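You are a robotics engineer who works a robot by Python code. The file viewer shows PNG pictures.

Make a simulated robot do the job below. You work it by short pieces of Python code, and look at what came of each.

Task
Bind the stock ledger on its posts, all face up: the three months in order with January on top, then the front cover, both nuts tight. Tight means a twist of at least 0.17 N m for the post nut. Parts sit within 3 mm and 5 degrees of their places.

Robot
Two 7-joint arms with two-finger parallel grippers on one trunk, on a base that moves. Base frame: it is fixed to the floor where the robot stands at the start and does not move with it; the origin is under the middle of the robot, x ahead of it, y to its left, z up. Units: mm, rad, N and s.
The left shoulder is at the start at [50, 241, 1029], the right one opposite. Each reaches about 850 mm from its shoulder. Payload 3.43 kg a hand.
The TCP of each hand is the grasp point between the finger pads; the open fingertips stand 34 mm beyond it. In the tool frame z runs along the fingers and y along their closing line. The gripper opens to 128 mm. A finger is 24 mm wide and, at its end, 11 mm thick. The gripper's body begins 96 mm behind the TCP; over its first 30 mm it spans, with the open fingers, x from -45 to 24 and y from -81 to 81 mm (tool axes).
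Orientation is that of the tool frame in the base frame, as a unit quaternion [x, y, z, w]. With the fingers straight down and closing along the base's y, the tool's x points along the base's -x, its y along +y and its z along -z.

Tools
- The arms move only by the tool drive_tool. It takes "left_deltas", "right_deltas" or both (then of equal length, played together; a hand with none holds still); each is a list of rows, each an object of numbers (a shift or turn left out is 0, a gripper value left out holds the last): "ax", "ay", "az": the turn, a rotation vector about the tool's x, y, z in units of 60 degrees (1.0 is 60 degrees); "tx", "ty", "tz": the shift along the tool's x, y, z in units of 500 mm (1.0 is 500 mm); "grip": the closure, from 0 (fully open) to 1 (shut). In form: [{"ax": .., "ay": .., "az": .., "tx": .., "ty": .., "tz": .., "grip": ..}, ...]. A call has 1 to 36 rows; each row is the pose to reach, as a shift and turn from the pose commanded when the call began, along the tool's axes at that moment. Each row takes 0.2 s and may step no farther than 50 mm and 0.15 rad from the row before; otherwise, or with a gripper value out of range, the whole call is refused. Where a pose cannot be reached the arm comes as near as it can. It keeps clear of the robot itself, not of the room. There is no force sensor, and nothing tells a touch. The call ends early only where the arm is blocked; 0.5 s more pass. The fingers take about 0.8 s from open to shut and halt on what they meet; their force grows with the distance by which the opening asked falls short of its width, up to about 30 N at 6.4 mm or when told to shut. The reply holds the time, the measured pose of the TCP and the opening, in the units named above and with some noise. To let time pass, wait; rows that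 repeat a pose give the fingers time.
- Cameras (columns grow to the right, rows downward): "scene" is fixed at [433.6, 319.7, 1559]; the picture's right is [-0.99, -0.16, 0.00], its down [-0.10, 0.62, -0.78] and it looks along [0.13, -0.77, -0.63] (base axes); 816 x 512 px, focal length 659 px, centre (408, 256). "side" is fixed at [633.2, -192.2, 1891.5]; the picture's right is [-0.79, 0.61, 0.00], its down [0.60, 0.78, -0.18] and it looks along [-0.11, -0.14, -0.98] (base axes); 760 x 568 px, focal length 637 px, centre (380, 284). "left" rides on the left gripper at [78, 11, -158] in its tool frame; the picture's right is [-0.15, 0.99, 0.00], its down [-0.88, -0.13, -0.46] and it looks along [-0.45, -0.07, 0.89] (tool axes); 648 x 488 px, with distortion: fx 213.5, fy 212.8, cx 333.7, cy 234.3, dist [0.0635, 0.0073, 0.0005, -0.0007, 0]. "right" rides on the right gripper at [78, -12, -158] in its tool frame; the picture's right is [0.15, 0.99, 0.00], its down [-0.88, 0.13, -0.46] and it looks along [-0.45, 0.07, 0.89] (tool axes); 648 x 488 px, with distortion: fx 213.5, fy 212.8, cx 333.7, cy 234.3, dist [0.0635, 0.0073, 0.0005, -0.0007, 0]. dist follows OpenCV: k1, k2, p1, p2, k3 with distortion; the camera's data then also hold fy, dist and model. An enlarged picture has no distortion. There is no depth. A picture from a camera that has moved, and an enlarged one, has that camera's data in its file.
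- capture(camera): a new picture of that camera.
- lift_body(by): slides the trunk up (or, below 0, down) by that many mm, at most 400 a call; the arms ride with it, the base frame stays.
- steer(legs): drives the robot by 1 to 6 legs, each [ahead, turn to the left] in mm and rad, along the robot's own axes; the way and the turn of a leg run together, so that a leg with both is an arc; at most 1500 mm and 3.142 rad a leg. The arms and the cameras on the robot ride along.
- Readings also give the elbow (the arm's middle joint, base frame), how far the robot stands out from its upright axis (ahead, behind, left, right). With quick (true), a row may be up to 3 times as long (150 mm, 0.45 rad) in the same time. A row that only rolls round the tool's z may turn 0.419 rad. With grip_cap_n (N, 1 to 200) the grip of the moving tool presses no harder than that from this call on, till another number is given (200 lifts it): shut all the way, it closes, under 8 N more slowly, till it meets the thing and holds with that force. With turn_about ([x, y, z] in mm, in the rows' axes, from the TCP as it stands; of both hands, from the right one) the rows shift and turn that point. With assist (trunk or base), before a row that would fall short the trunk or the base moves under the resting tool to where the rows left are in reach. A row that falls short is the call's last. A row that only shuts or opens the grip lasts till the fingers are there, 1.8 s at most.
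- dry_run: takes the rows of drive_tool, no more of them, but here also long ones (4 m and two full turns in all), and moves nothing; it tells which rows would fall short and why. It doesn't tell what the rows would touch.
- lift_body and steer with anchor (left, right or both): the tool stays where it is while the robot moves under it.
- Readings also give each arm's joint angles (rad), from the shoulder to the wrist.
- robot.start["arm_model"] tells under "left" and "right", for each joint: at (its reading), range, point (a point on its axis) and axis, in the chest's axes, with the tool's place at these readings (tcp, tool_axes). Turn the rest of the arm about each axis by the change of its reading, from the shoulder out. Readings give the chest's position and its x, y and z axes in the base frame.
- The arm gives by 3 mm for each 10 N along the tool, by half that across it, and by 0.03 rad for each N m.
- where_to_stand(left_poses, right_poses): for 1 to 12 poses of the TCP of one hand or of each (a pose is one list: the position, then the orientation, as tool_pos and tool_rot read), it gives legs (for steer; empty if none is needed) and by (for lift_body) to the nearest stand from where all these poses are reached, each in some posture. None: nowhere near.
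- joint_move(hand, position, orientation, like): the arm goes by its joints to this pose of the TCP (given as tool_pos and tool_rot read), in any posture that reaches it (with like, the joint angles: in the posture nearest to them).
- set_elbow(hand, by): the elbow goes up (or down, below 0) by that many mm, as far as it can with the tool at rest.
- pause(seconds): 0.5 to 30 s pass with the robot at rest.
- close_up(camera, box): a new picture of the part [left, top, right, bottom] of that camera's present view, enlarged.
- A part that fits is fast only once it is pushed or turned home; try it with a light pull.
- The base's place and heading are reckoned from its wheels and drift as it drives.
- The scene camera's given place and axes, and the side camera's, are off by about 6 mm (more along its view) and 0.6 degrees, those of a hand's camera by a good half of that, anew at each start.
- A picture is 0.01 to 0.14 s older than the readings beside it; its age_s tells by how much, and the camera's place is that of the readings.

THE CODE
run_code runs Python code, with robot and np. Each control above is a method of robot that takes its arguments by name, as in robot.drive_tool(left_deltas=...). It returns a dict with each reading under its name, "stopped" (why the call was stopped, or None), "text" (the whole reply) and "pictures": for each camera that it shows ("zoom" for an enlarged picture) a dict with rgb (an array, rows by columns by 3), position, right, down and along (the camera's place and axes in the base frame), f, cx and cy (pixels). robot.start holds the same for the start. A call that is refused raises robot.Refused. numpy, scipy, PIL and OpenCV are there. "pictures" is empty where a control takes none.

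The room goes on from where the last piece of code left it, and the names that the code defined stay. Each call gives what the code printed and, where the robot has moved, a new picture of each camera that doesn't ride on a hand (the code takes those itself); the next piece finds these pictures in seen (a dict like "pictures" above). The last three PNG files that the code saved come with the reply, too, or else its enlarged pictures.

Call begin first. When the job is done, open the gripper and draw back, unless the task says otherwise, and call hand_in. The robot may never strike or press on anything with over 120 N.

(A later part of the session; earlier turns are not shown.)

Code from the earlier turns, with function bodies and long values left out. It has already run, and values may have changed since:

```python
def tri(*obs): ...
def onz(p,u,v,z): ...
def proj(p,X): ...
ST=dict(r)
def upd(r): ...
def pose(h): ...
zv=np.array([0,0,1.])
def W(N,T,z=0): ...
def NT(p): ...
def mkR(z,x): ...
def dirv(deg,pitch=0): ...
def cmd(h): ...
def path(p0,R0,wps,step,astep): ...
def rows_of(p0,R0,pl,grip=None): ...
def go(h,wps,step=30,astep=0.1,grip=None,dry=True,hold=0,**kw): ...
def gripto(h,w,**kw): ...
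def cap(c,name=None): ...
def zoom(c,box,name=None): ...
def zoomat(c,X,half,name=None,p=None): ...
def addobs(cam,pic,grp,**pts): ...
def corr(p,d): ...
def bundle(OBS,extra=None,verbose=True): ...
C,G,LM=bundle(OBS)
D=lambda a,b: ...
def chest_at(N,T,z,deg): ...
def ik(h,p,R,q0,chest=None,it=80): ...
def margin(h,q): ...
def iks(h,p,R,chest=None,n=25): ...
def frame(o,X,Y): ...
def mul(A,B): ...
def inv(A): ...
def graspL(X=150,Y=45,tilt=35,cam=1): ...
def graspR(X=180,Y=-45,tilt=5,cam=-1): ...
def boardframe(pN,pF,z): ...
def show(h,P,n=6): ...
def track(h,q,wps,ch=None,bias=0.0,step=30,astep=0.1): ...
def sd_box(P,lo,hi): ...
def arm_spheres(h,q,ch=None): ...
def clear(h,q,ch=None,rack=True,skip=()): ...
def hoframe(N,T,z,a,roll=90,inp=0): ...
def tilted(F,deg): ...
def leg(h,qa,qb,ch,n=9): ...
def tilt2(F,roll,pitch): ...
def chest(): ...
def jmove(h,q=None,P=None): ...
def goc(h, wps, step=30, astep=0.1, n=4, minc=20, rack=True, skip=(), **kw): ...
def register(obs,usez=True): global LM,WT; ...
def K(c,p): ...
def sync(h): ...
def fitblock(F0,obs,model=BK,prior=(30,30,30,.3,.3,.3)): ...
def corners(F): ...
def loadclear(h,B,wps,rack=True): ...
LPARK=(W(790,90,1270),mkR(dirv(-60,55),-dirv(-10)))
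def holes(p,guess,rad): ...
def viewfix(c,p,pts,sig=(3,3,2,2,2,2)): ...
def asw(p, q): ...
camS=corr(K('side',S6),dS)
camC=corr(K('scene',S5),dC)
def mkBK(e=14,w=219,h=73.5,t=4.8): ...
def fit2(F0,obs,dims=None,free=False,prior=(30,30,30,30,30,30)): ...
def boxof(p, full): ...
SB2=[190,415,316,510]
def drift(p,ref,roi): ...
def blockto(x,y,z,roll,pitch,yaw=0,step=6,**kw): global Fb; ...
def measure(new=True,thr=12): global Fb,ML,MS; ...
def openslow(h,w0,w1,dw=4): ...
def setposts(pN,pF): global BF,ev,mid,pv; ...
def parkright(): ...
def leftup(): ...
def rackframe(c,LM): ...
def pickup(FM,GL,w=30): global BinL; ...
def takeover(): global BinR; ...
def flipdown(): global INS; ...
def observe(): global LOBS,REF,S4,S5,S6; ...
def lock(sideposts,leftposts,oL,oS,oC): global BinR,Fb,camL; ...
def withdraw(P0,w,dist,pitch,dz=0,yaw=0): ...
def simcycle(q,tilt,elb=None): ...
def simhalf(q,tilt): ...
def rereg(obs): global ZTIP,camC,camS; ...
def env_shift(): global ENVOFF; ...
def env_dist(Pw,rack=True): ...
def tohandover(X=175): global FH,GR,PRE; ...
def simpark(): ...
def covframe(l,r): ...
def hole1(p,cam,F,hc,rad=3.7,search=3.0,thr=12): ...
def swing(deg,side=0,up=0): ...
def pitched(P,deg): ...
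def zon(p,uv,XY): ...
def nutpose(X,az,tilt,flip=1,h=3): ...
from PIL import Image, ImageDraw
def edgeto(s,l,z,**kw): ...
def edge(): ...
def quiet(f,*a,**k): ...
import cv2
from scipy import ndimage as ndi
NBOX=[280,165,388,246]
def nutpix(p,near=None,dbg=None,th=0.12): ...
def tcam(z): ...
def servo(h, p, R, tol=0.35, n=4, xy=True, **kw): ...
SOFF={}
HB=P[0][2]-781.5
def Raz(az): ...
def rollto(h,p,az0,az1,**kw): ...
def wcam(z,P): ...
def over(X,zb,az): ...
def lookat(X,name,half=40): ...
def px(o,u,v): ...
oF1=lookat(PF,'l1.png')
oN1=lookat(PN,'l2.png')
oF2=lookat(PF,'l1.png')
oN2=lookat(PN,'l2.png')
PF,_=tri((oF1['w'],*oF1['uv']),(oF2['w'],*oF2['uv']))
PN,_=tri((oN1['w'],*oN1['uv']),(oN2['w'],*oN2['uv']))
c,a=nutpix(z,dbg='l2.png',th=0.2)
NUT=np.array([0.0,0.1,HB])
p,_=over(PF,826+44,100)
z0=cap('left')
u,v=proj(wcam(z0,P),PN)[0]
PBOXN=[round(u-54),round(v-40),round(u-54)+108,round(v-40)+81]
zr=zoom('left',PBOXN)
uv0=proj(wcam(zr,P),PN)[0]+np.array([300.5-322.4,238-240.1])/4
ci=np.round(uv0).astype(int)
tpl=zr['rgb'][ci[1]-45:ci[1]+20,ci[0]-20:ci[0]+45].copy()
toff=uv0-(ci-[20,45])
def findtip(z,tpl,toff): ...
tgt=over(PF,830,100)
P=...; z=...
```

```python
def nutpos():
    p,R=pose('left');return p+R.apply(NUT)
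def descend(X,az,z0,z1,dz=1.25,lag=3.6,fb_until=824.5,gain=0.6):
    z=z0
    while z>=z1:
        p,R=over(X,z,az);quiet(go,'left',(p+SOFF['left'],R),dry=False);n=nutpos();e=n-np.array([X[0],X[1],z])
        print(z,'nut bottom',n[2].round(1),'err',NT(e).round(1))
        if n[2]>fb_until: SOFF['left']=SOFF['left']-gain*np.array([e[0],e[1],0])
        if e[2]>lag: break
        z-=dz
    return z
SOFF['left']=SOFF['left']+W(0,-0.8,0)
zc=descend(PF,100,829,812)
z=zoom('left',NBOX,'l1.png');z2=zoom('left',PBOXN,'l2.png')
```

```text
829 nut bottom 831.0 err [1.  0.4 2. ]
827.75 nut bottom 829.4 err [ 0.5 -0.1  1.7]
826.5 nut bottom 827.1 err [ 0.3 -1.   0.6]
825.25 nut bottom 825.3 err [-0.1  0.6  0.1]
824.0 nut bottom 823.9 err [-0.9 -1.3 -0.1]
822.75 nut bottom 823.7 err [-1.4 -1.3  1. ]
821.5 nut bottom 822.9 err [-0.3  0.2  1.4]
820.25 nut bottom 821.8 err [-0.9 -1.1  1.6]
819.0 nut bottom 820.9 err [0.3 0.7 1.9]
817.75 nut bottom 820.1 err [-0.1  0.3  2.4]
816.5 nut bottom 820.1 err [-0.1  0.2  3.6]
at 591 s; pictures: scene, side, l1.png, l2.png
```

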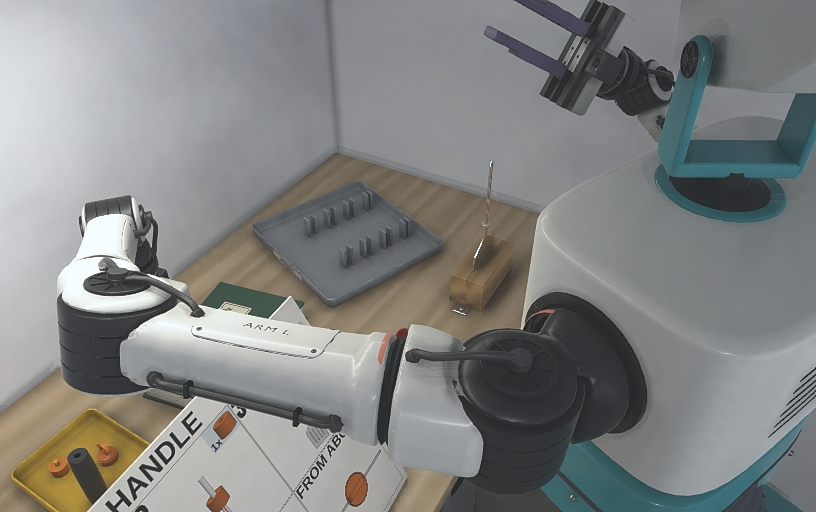

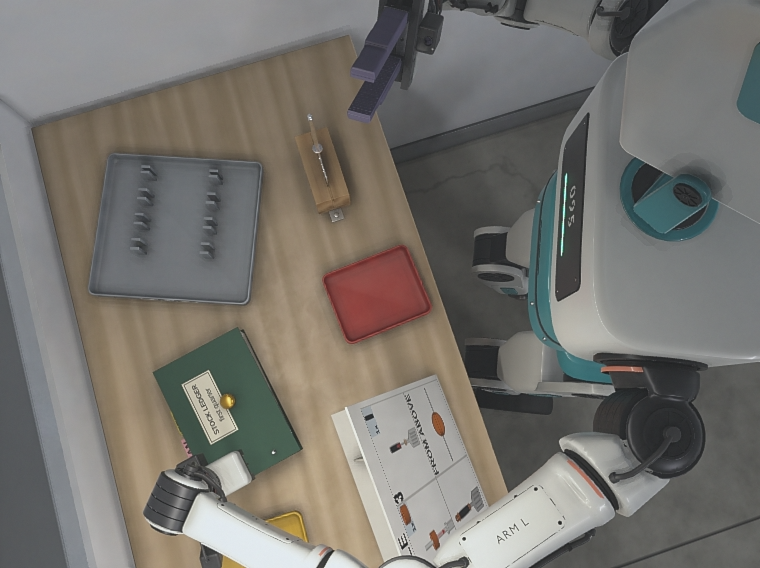

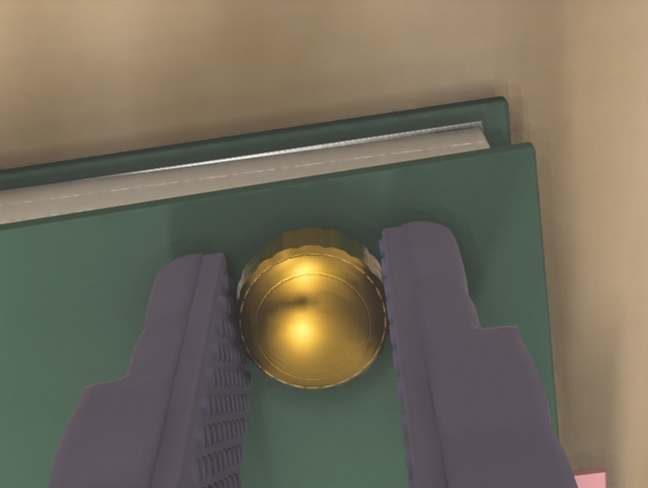

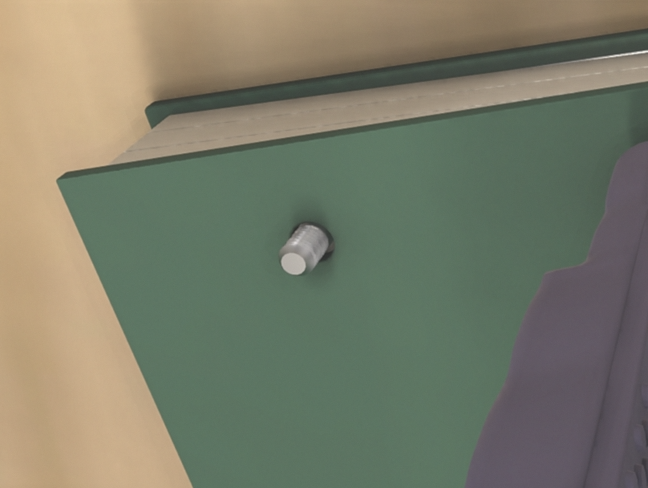

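```python
CB=[200,305,290,372]
zc0=zoom('side',CB,'s1.png')
def cornerref():
    global ctpl,cxy
    z=zoom('side',CB);g=z['rgb'].astype(int);m=(g[...,1]>g[...,0]+12)
    ys,xs=np.nonzero(ndi.binary_opening(m,iterations=2));i=ys.argmin();x,y=xs[i],ys[i]
    ctpl=z['rgb'][y-30:y+90,x-80:x+80].copy();cxy=findtip(z,ctpl,np.zeros(2))[0];print('corner',x,y)
def cornermove():
    z=zoom('side',CB);uv,s=findtip(z,ctpl,np.zeros(2));return ((uv-cxy)*1075/z['f']).round(1),round(s,2)
cornerref()
def twist(X,az0,az1,zb,daz=20,stopmm=3.5,follow=2.4,astep=0.12):
    az=az0
    while az>az1+1e-6:
        az=max(az1,az-daz);p,R=over(X,zb,az);quiet(go,'left',(p+SOFF['left'],R),astep=astep,dry=False)
        n=nutpos();ea=(R.inv()*pose('left')[1]).as_rotvec();cm,s=cornermove()
        print('az',az,'cmd',round(zb,1),'bottom',n[2].round(1),'xy',NT(n-X)[:2].round(1),'ang',ea.round(3),'w',ST['left_grip_width'],'q7',ST['left_joint angles'][6],'ledger',cm,s)
        zb=max(814.0,min(zb,n[2]-follow))
        if np.linalg.norm(cm)>stopmm: break
    return az,zb
az,zb=twist(PF,100,-60,817.5)
z=zoom('left',NBOX,'l1.png')
```

```text
corner 314 187
az 80 cmd 817.5 bottom 819.9 xy [-0.5  0.1] ang [-0.     0.004 -0.002] w 24.1 q7 2.105 ledger [ 0. -0.] 1.0
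az 60 cmd 817.5 bottom 819.8 xy [-0.8  0.1] ang [ 0.     0.    -0.001] w 24.1 q7 1.752 ledger [-0. -0.] 1.0
az 40 cmd 817.4 bottom 819.5 xy [-2.4 -0.8] ang [ 0.002  0.002 -0.001] w 24.1 q7 1.408 ledger [-0. -0.] 1.0
az 20 cmd 817.1 bottom 819.3 xy [-2.5 -0.6] ang [-0.002 -0.002 -0.002] w 24.1 q7 1.058 ledger [-0. -0.] 1.0
az 0 cmd 816.9 bottom 818.6 xy [-1.7  1. ] ang [ 0.001  0.004 -0.002] w 24.1 q7 0.716 ledger [-0. -0.] 1.0
az -20 cmd 816.2 bottom 818.5 xy [-1.5  1. ] ang [-0.001  0.004  0.003] w 24.1 q7 0.367 ledger [-0.1 -0.2] 0.99
az -40 cmd 816.1 bottom 818.4 xy [-1.3  1.2] ang [0.003 0.001 0.001] w 24.1 q7 0.021 ledger [-0.1 -0.2] 0.99
az -60 cmd 816.0 bottom 818.5 xy [-1.   0.6] ang [ 0.008 -0.006 -0.003] w 24.1 q7 -0.328 ledger [-0.1 -0.2] 0.99
at 598 s; pictures: scene, side, s1.png, l1.png
```

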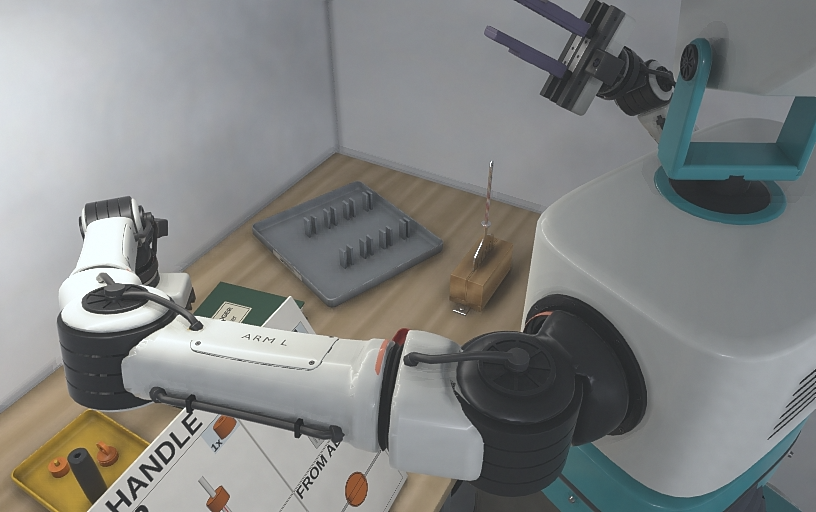

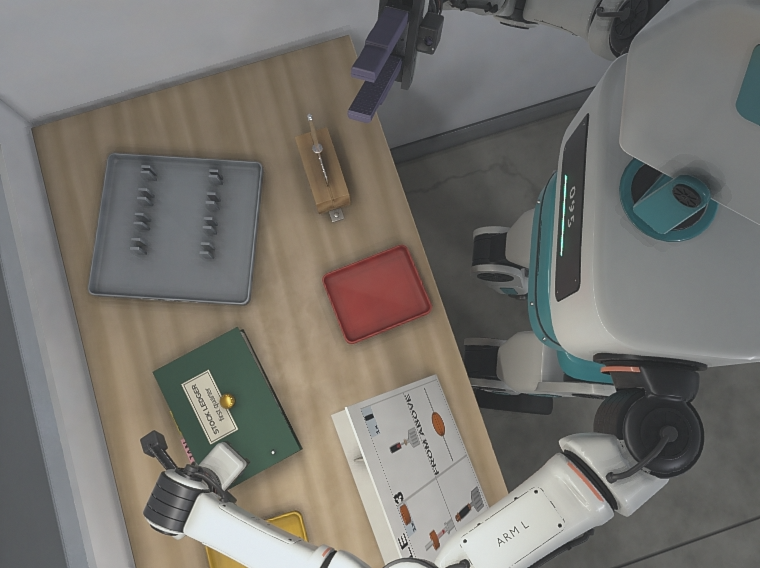

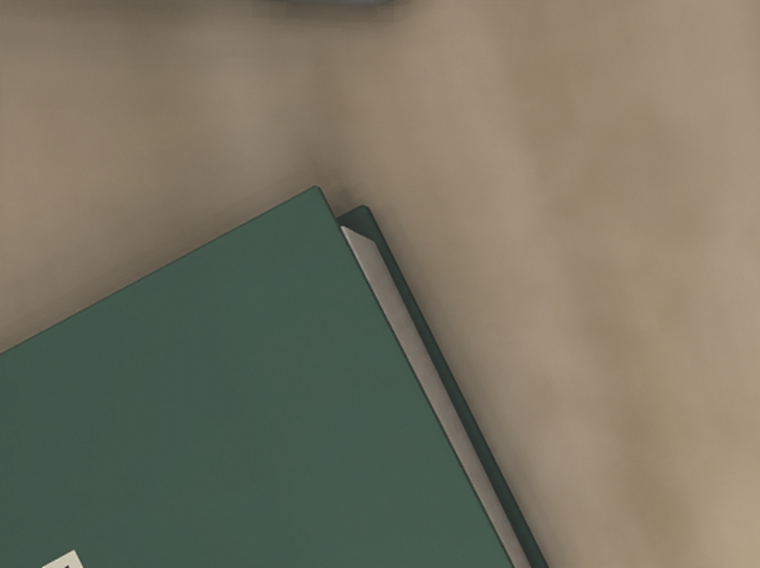

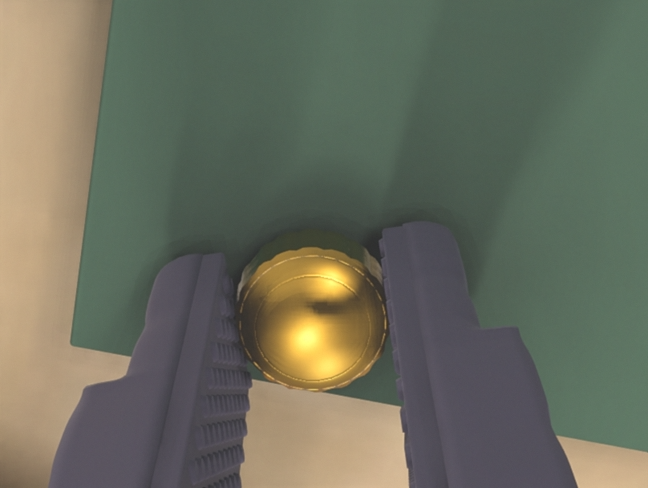

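```python
az,zb=twist(PF,az,-205,zb,daz=15)
z=zoom('left',NBOX,'l1.png')
```

```text
az -75 cmd 816.0 bottom 818.3 xy [-0.8  0.4] ang [ 0.003  0.003 -0.003] w 24.1 q7 -0.588 ledger [-0.2 -0.4] 0.99
az -90 cmd 815.9 bottom 818.2 xy [-0.6  0.3] ang [ 0.     0.003 -0.001] w 24.1 q7 -0.86 ledger [-0.1 -0.4] 0.99
az -105 cmd 815.8 bottom 818.0 xy [-0.4  0.2] ang [ 0.004 -0.003 -0.002] w 24.1 q7 -1.115 ledger [-0.1 -0.5] 0.99
az -120 cmd 815.6 bottom 817.1 xy [-1.3  0.9] ang [ 0.001 -0.002  0.004] w 24.1 q7 -1.386 ledger [-0.2 -0.5] 0.99
az -135 cmd 814.7 bottom 817.0 xy [-1.2  0.9] ang [ 0.001 -0.004  0.   ] w 24.1 q7 -1.641 ledger [-0.2 -0.5] 0.99
az -150 cmd 814.6 bottom 816.8 xy [-0.9  0.7] ang [ 0.007 -0.009 -0.002] w 24.1 q7 -1.894 ledger [-0.2 -0.5] 0.99
az -165 cmd 814.4 bottom 816.8 xy [-1.1  0.5] ang [ 0.004 -0.002  0.   ] w 24.1 q7 -2.168 ledger [-0.2 -0.6] 1.0
az -180 cmd 814.4 bottom 816.7 xy [-1.1  0.4] ang [ 0.004 -0.003 -0.002] w 24.1 q7 -2.428 ledger [-0.2 -0.6] 1.0
az -195 cmd 814.3 bottom 816.7 xy [-1.1  0.4] ang [-0.002 -0.006 -0.   ] w 24.1 q7 -2.681 ledger [-0.2 -0.6] 1.0
az -205 cmd 814.3 bottom 816.6 xy [-0.9  0.2] ang [ 0.003 -0.01   0.002] w 24.1 q7 -2.864 ledger [-0.2 -0.6] 1.0
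at 608 s; pictures: scene, side, l1.png
```

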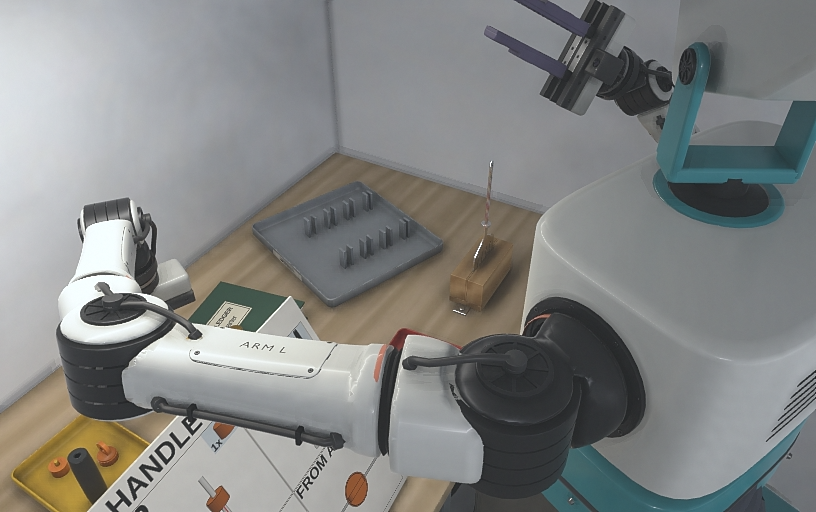

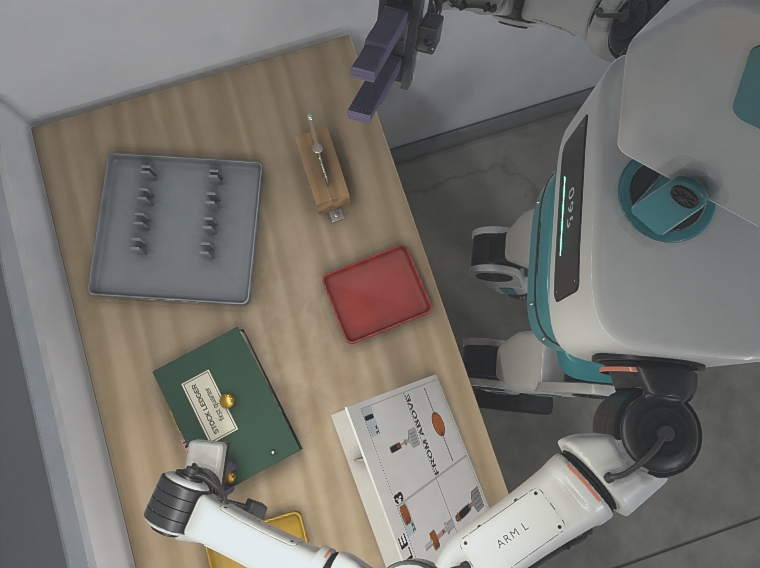

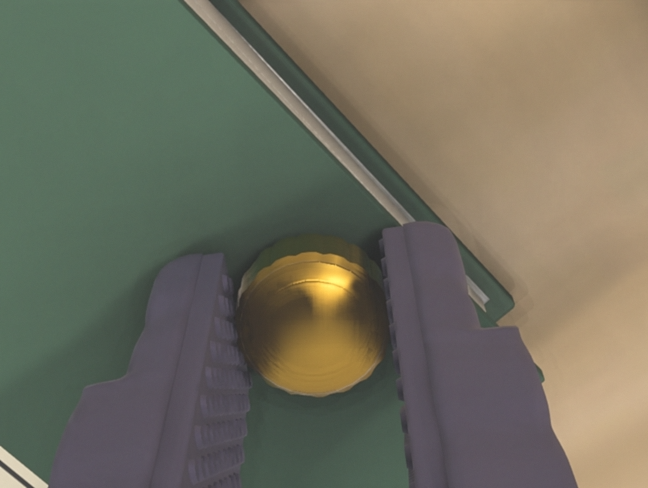

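```python
def regrip(X,az_from,az_to,ztcp=856.3,capn=20):
    p,R=cmd('left');pm_,_=pose('left');p=np.array([p[0],p[1],pm_[2]-0.5]);quiet(go,'left',(p,R),dry=False)
    openslow('left',26,34,4)
    p=np.array([X[0],X[1],ztcp+1.5])
    quiet(rollto,'left',p+SOFF['left'],az_from,az_to)
    e=servo('left',np.array([X[0],X[1],ztcp]),Raz(az_to),tol=0.6,n=3,dry=False);print('left over',NT(e))
    z=zoom('left',NBOX,'l1.png');return z
Xc=PF+W(-0.9,0.4,0)
z=regrip(Xc,-205,115,ztcp=855.0)
```

```text
left width 34.2 None [935.438  50.883 856.9  ]
left over [-1.625 -0.937  1.4  ]
at 616 s; pictures: scene, side, l1.png
```

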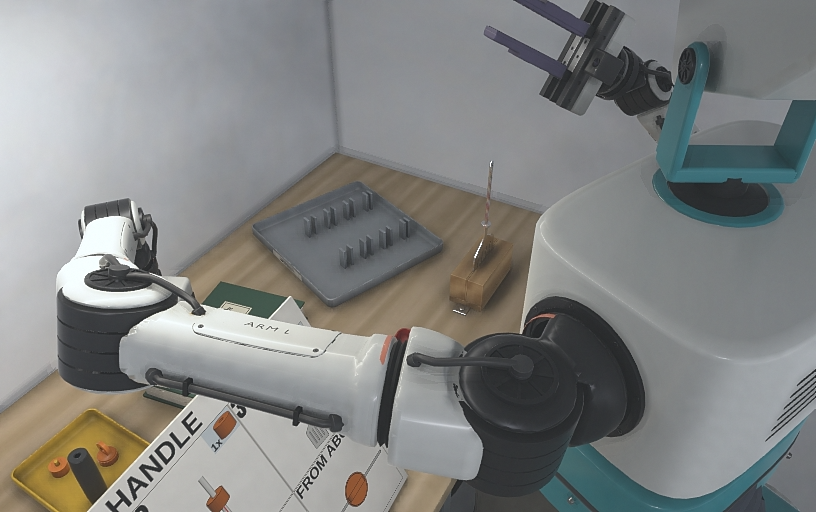

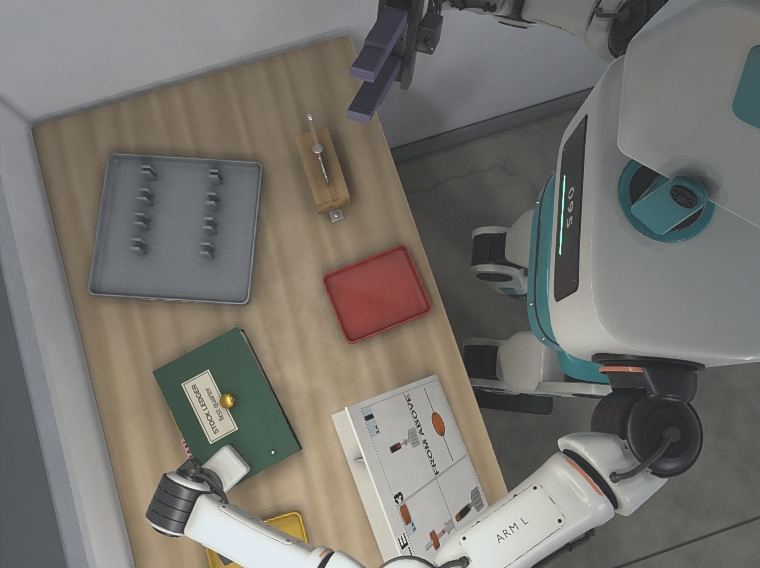

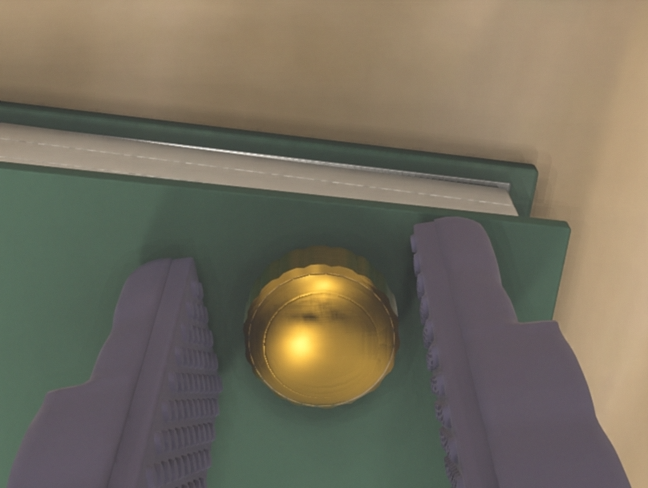

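```python
def park_from(az):
    p,R=cmd('left');quiet(go,'left',(p+zv*60,R),step=15)
    p=W(885,40,1000);quiet(go,'left',(p,R));quiet(rollto,'left',p,az,az_park(az))
    goc('left',LPARK,step=35,rack=False)
def az_park(az):
    # azimuth (continuous with the present one) at which joint 7 is near -2.1
    q7=ST['left_joint angles'][6];a=az+np.degrees(-2.1-q7);return 185+360*round((a-185)/360)
park_from(115)
SCB=[130,350,220,415]
ps=zoom('scene',SCB,'s1.png');q=asw(ps,camC)
pz=zoom('side',SB2,'s2.png')
for dz in(0,-9.7,-6,3.7,7.4): print(dz,proj(q,LM['pF']+zv*dz))
```

```text
left at [ 788.779   91.995 1271.9  ] err [-1.221  1.995  1.9  ] grip 34.2 elbow [ 596.774  370.24  1244.7  ] q [2.286, 1.281, -1.408, 1.676, -1.169, 1.761, -2.194] worst (130, 'sign', 'elbow')
0 [[321.703 190.79 ]]
-9.7 [[333.949 225.712]]
-6 [[329.297 212.444]]
3.7 [[316.99 177.35]]
7.4 [[312.254 163.844]]
at 626 s; pictures: scene, side, s1.png, s2.png
```

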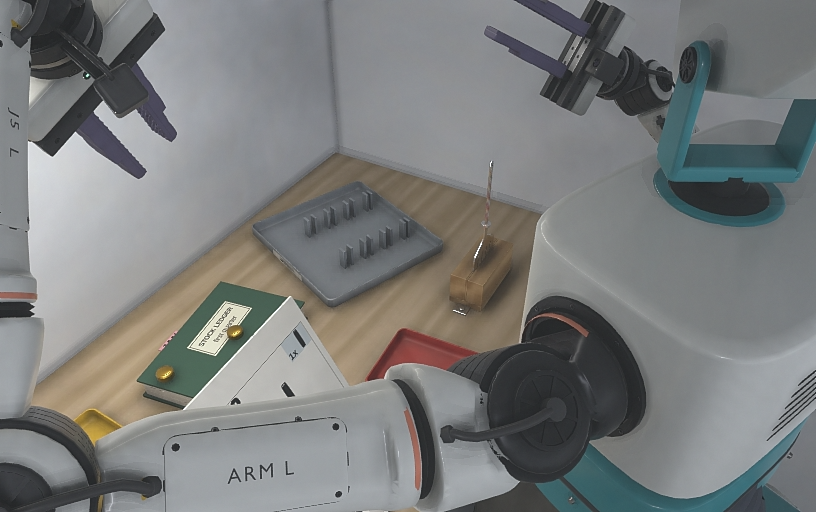

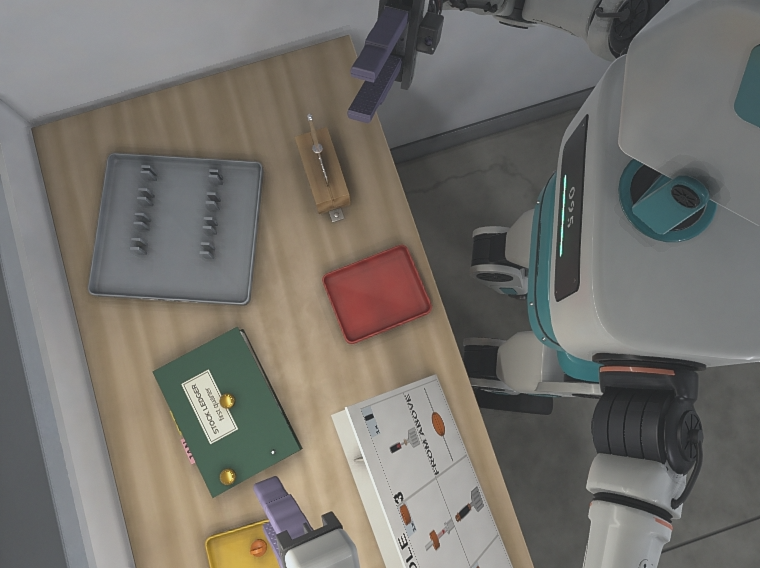

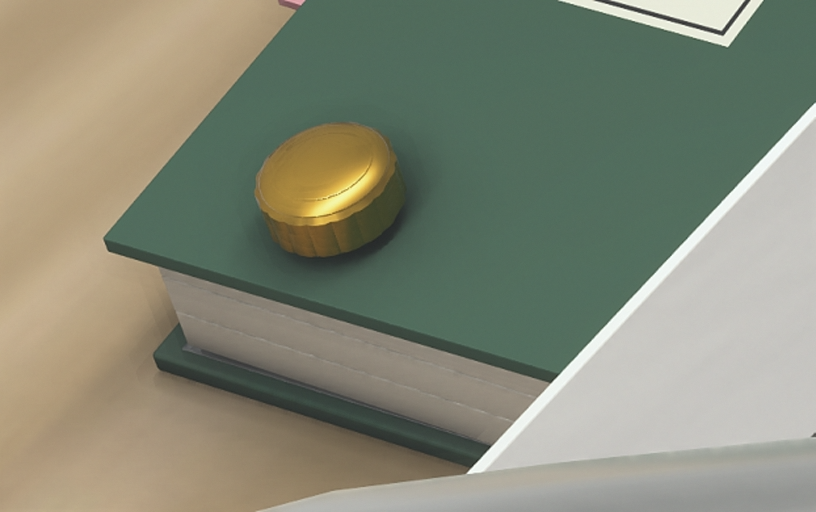

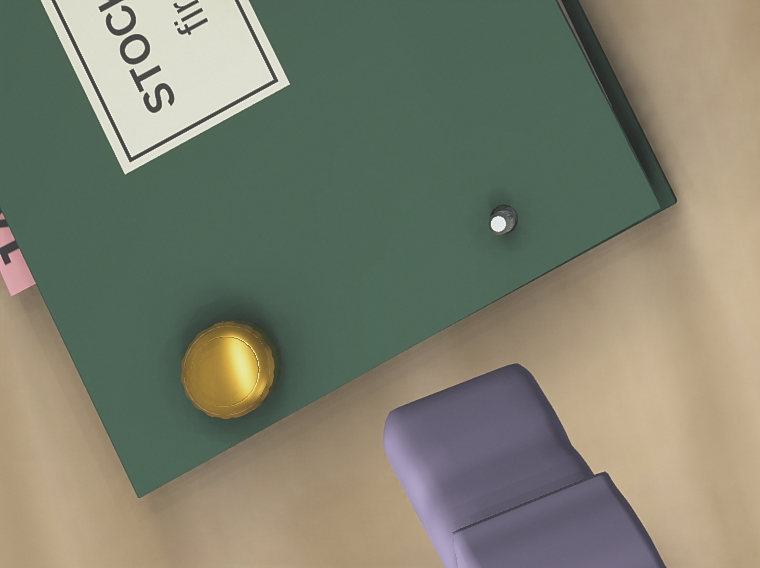

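```python
def nutviews(tag,cs,cd):
    a=zoom('scene',[cs[0]-24,cs[1]-15,cs[0]+24,cs[1]+15]);b=zoom('side',[cd[0]-20,cd[1]-15,cd[0]+20,cd[1]+15]);return a,b
aF,bF=nutviews('F',(165,373),(227,477));aL,bL=nutviews('L',(235,332),(227,401))
Image.fromarray(np.hstack([aF['rgb'][:,150:666],aL['rgb'][:,150:666]])).save('s1.png')
Image.fromarray(np.hstack([bF['rgb'][30:540,122:638],bL['rgb'][30:540,122:638]])).save('s2.png')
```

```text
at 626 s; pictures: s1.png, s2.png
```

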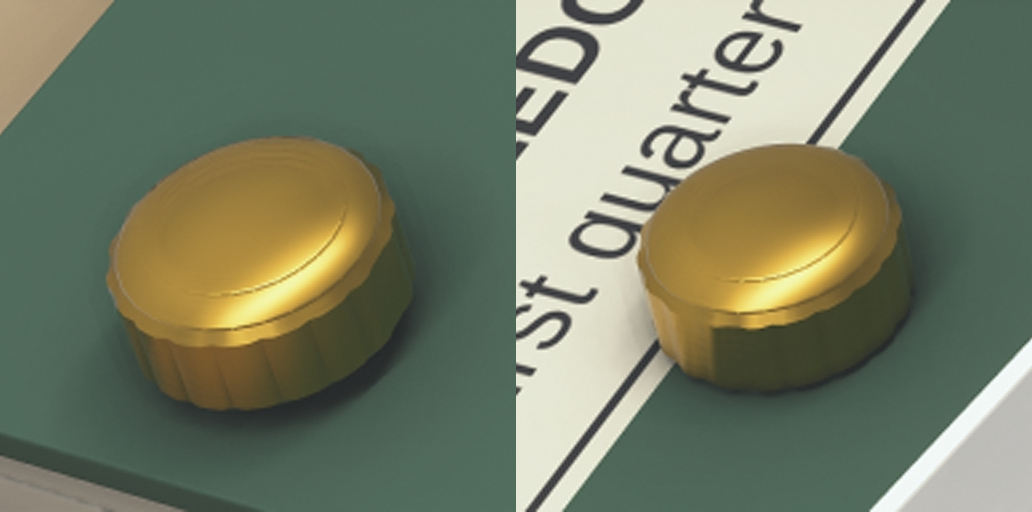

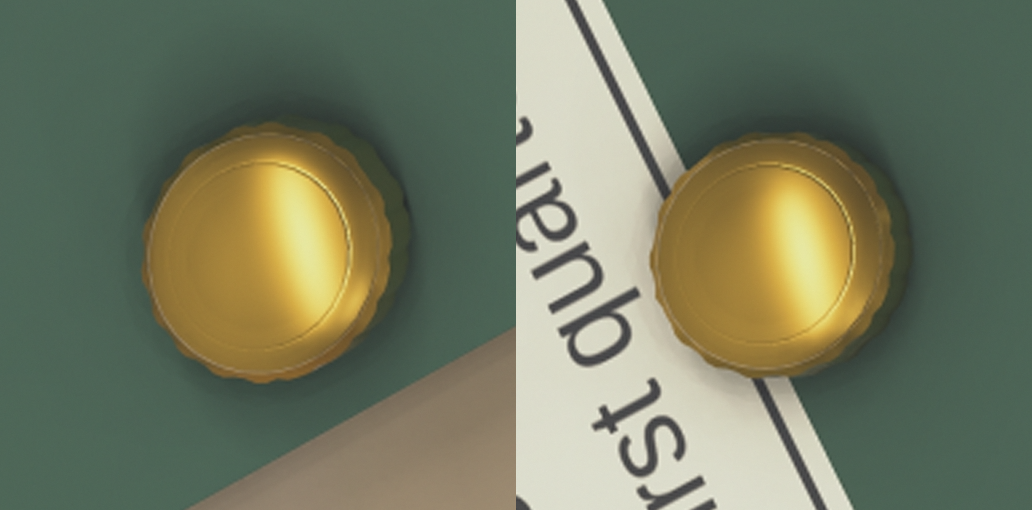

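```python
XF_,e1=tri((asw(aF,camC),252+150,240),(asw(bF,camS),266+122,252+30))
XL_,e2=tri((asw(aL,camC),771-516+150,238),(asw(bL,camS),772-516+122,255+30))
print(NT(XF_),e1,NT(XL_),e2,'gap',XF_[2]-XL_[2])
```

```text
[931.558  52.073 829.671] [0.3, 0.3] [900.565 -62.652 826.72 ] [0.4, 0.4] gap 2.9511293305240542
at 626 s; pictures: none, as the robot has not moved
```

```python
def from_park(X,az=115):
    p=W(885,40,1000);goc('left',(p,Raz(185)),step=35,rack=False)
    quiet(rollto,'left',p,185,360+az)
    quiet(go,'left',(np.array([X[0],X[1],880])+SOFF['left'],Raz(az)))
XcF=W(934.9,50.1,0)
from_park(XcF)
e=servo('left',XcF+zv*856.0,Raz(115),tol=0.6,n=3,step=10);print(NT(e),SOFF)
z=zoom('left',NBOX,'l1.png')
gripto('left',0,grip_cap_n=20);upd(robot.pause(seconds=1.0));print(ST['left_grip_width'],NT(pose('left')[0]))
z=zoom('left',NBOX,'l2.png')
p,R=cmd('left')
for dz in(2,4,5.5):
    quiet(go,'left',(p+zv*dz,R),dry=False);print(dz,NT(pose('left')[0]))
z=zoom('left',NBOX,'l3.png')
quiet(go,'left',(p,R),dry=False);print(NT(pose('left')[0]))
```

```text
left at [885.789  39.82  998.6  ] err [ 0.789 -0.18  -1.4  ] grip 34.2 elbow [ 681.112  260.246 1219.1  ] q [1.803, 0.901, -1.74, 1.379, -1.435, 1.609, -2.147] worst (105, 'sign', 'elbow')
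[ 1.171 -1.009  1.4  ] {'left': array([-1.256,  0.237,  0.   ])}
left width 24.1 None
24.1 [936.087  49.946 857.3  ]
2 [936.12   49.851 857.3  ]
4 [937.219  50.345 858.   ]
5.5 [936.947  49.613 860.3  ]
[936.126  49.535 857.   ]
at 642 s; pictures: scene, side, l1.png, l2.png, l3.png
```

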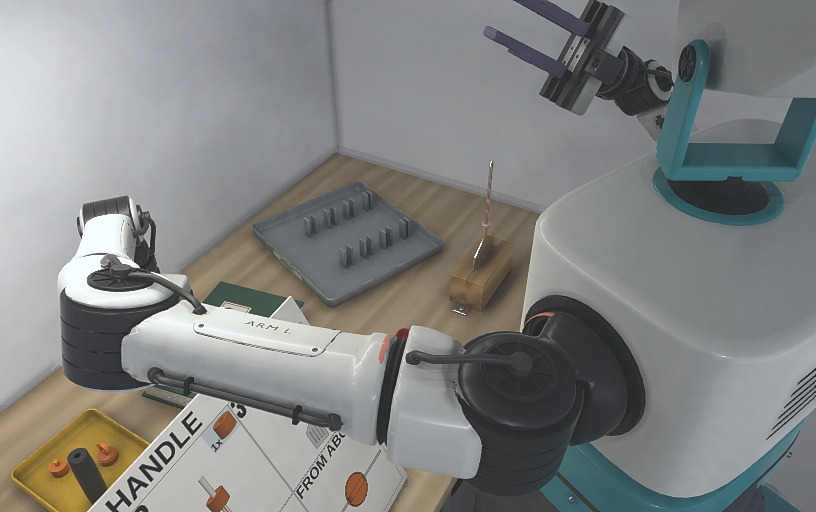

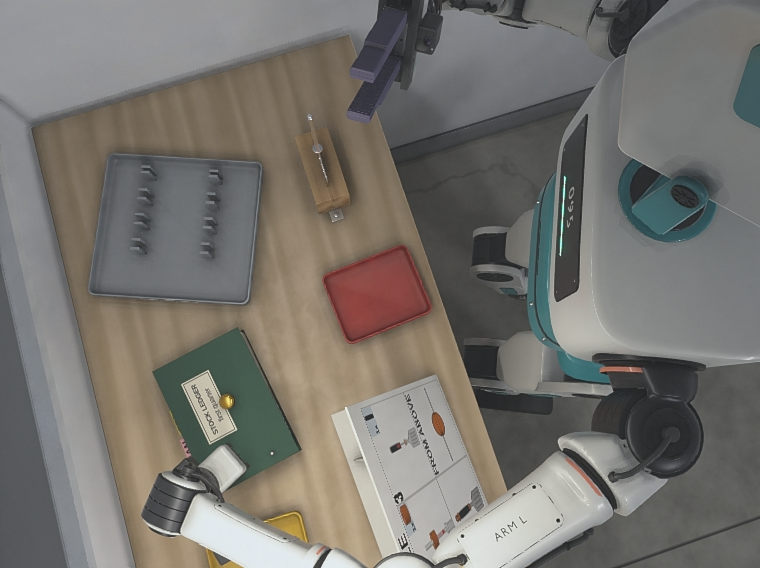

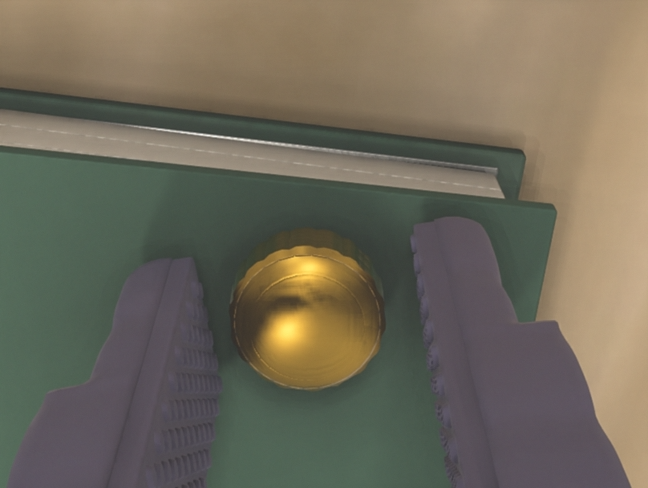

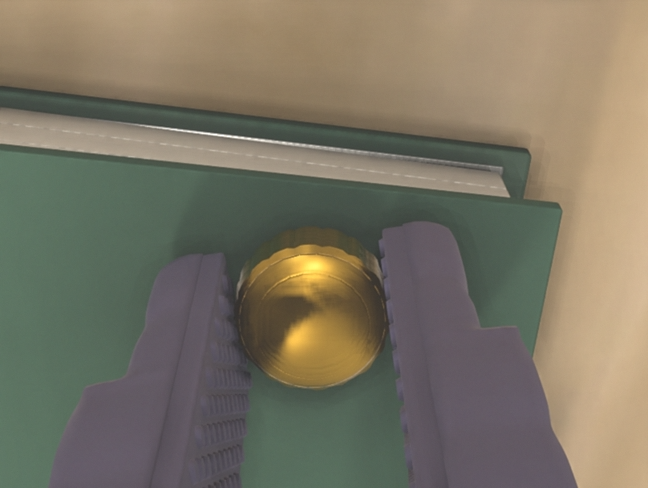

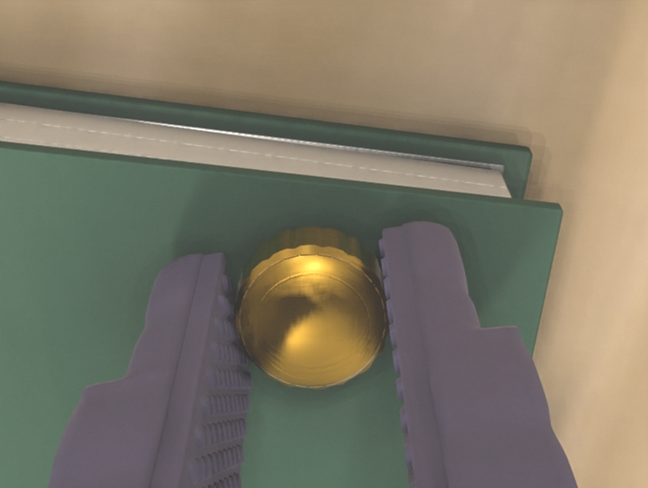

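```python
def turn(X,az0,az1,ztcp,daz=20,stopmm=3.5,astep=0.18,verbose=True):
    az=az0;hit=False
    while az>az1+1e-6:
        az=max(az1,az-daz);R=Raz(az);quiet(go,'left',(np.array([X[0],X[1],ztcp])+SOFF['left'],R),astep=astep,dry=False)
        n,Rn=pose('left');ea=(R.inv()*Rn).as_rotvec();cm,s=cornermove()
        hit=np.linalg.norm(cm)>stopmm or s<0.8 or ea[2]<-0.012
        if verbose or hit: print('az',az,'z',n[2].round(1),'xy',NT(n-X)[:2].round(1),'ang',ea.round(3),'w',ST['left_grip_width'],'ledger',cm,s)
        if hit: break
    return az,hit
cornerref()
az,hit=turn(XcF,115,-205,856.0)
z=zoom('left',NBOX,'l1.png')
```

```text
corner 313 189
az 95 z 857.3 xy [2.1 0.2] ang [-0.004 -0.005  0.004] w 24.1 ledger [ 0. -0.] 1.0
az 75 z 857.2 xy [1.7 0.1] ang [-0.006 -0.001  0.   ] w 24.1 ledger [ 0. -0.] 1.0
az 55 z 856.8 xy [-0.1  0.1] ang [-0.004 -0.001  0.003] w 24.1 ledger [ 0.  -0.1] 1.0
az 35 z 856.8 xy [-0.4  0.5] ang [-0.004 -0.001  0.001] w 24.1 ledger [ 0.  -0.1] 1.0
az 15 z 856.8 xy [0.8 0.3] ang [ 0.002 -0.    -0.006] w 24.1 ledger [ 0.  -0.1] 1.0
az -5 z 856.7 xy [1.  0.6] ang [ 0.002 -0.002  0.003] w 24.1 ledger [-0.  -0.1] 1.0
az -25 z 856.8 xy [-0.5  1. ] ang [ 0.001 -0.003 -0.003] w 24.1 ledger [-0.  -0.1] 1.0
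az -45 z 856.7 xy [-0.5  1.5] ang [ 0.004  0.002 -0.003] w 24.1 ledger [-0.  -0.1] 1.0
az -65 z 856.7 xy [-0.   1.2] ang [ 0.006 -0.005 -0.002] w 24.1 ledger [-0.  -0.3] 1.0
az -85 z 856.0 xy [1.7 0.2] ang [ 0.007 -0.002 -0.001] w 23.8 ledger [ 0.  -0.5] 0.99
az -105 z 857.3 xy [ 0.9 -0.3] ang [ 0.003 -0.001  0.005] w 23.1 ledger [-0.1 -0.5] 0.99
az -125 z 857.3 xy [ 0.6 -0.1] ang [0.004 0.001 0.   ] w 23.1 ledger [-0.1 -0.5] 0.99
az -145 z 855.8 xy [ 0.9 -0.5] ang [ 0.004 -0.001  0.003] w 23.1 ledger [-0.  -0.5] 1.0
az -165 z 855.8 xy [ 0.7 -0.1] ang [ 0.002 -0.004 -0.002] w 23.1 ledger [-0.  -0.5] 1.0
az -185 z 857.1 xy [-0.   0.6] ang [ 0.002 -0.002  0.003] w 23.1 ledger [-0.  -0.6] 1.0
az -205 z 857.0 xy [0.2 1. ] ang [ 0.003 -0.003  0.004] w 23.1 ledger [-0.  -0.6] 1.0
at 654 s; pictures: scene, side, l1.png
```

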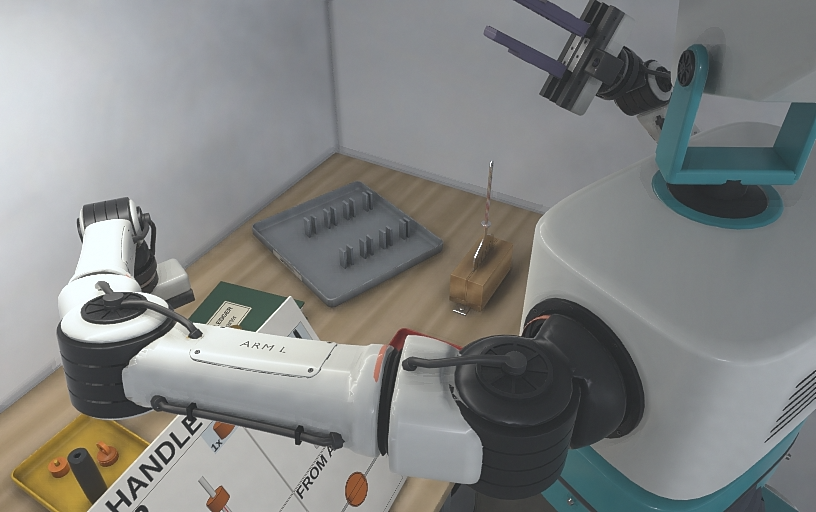

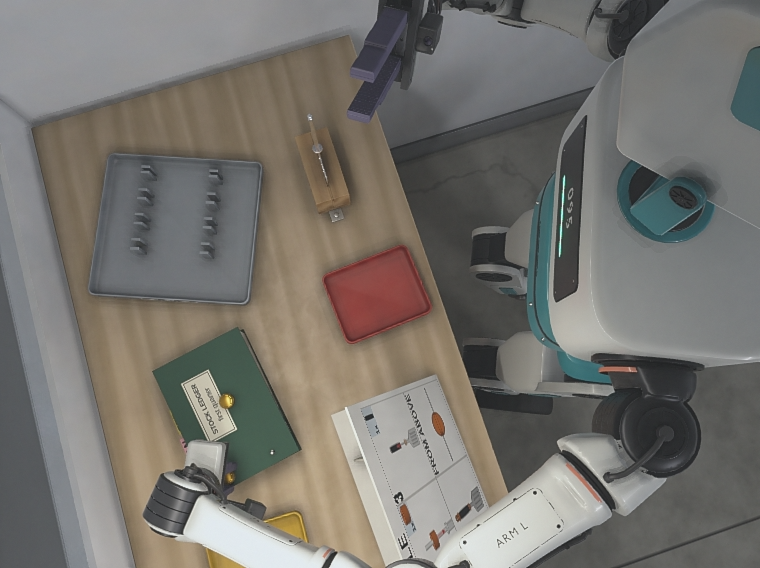

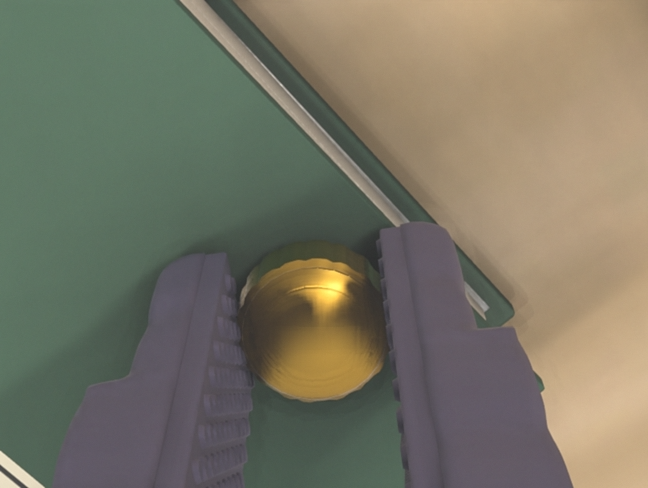

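```python
openslow('left',26,34,4)
park_from(-205)
def gapF(name='s1.png'):
    a,b=nutviews('F',(165,373),(227,477))
    out=[]
    for new,old,uv in((a,aF,(402,240)),(b,bF,(388,282))):
        x,y=uv;t=old['rgb'][y-135:y+100,x-150:x+150];pt,s=findtip(new,t,np.array([150,135.]));out.append(pt);print(pt.round(1),round(s,2))
    X,e=tri((asw(a,camC),*out[0]),(asw(b,camS),*out[1]));print(NT(X),e,'gap',round(X[2]-XL_[2],2))
    Image.fromarray(np.hstack([a['rgb'][:510,150:666],b['rgb'][30:540,122:638]])).save(name);return a,b
a2,b2=gapF()
```

```text
left width 34.3 None [934.839  50.777 857.2  ]
left at [ 792.224   92.151 1271.1  ] err [2.224 2.151 1.1  ] grip 34.3 elbow [ 600.335  370.967 1244.6  ] q [2.255, 1.286, -1.386, 1.677, -1.176, 1.756, -2.201] worst (134, 'sign', 'elbow')
[392.6 237.1] 0.99
[372.7 284.4] 1.0
[933.253  51.822 828.852] [0.3, 0.3] gap 2.13
at 661 s; pictures: scene, side, s1.png
```

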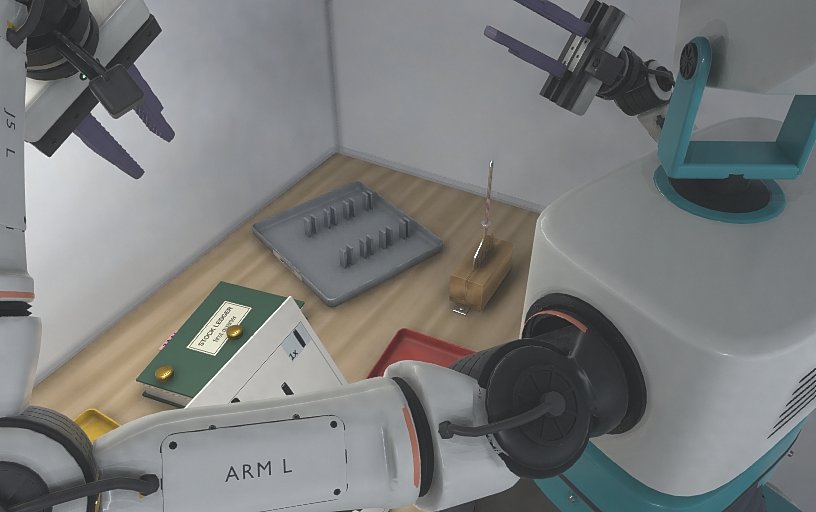

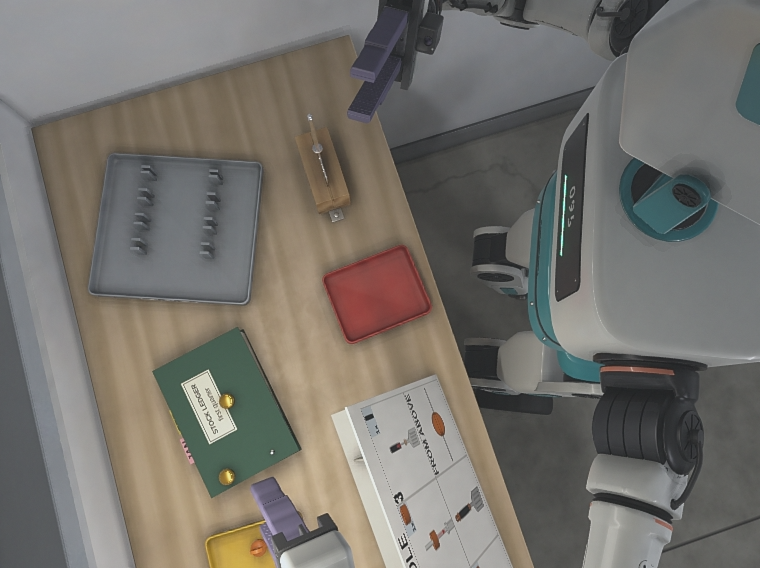

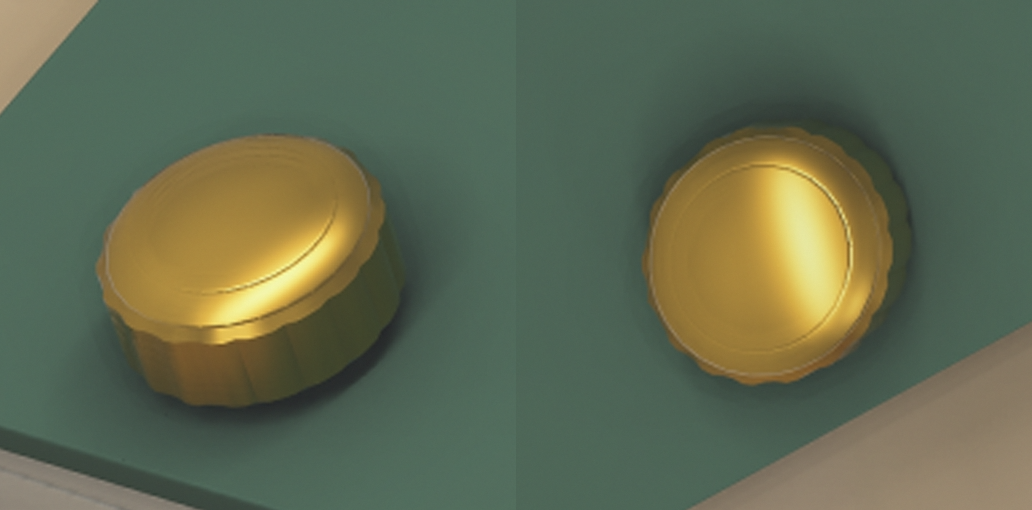

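```python
goc('left',(W(890,0,1000),Raz(185)),step=35,rack=False)
Xg=W(904,-64,0)
goc('left',(Xg+zv*880,Raz(185)),step=25,rack=False)
est=[]
for k,az in enumerate((185,365)):
    if k: quiet(rollto,'left',Xg+zv*880,185,365)
    z=zoom('left',NBOX);P=pose('left');c,a=nutpix(z,dbg='l%d.png'%k,th=0.3);X=onz(wcam(z,P),*c,824);est.append(X);print(c,a,NT(X),NT(P[0]))
Xg=np.mean(est,0)*[1,1,0];print(NT(Xg))
```

```text
left at [ 890.787    0.437 1001.8  ] err [0.787 0.437 1.8  ] grip 34.3 elbow [ 696.261  228.159 1227.3  ] q [1.817, 0.778, -1.761, 1.285, -1.398, 1.6, -2.129] worst (108, 'sign', 'elbow')
left at [904.765 -63.773 881.4  ] err [0.765 0.227 1.4  ] grip 34.3 elbow [ 710.705  159.023 1173.4  ] q [1.597, 0.562, -1.822, 1.07, -1.438, 1.37, -2.128] worst (55, 'sign', 'elbow')
[313.803 252.013] 13669.0 [902.526 -63.661 824.   ] [904.765 -63.773 881.4  ]
[308.545 272.852] 13400.5 [904.911 -63.692 824.   ] [906.202 -64.538 880.7  ]
[903.718 -63.677   0.   ]
at 670 s; pictures: scene, side, l0.png, l1.png
```

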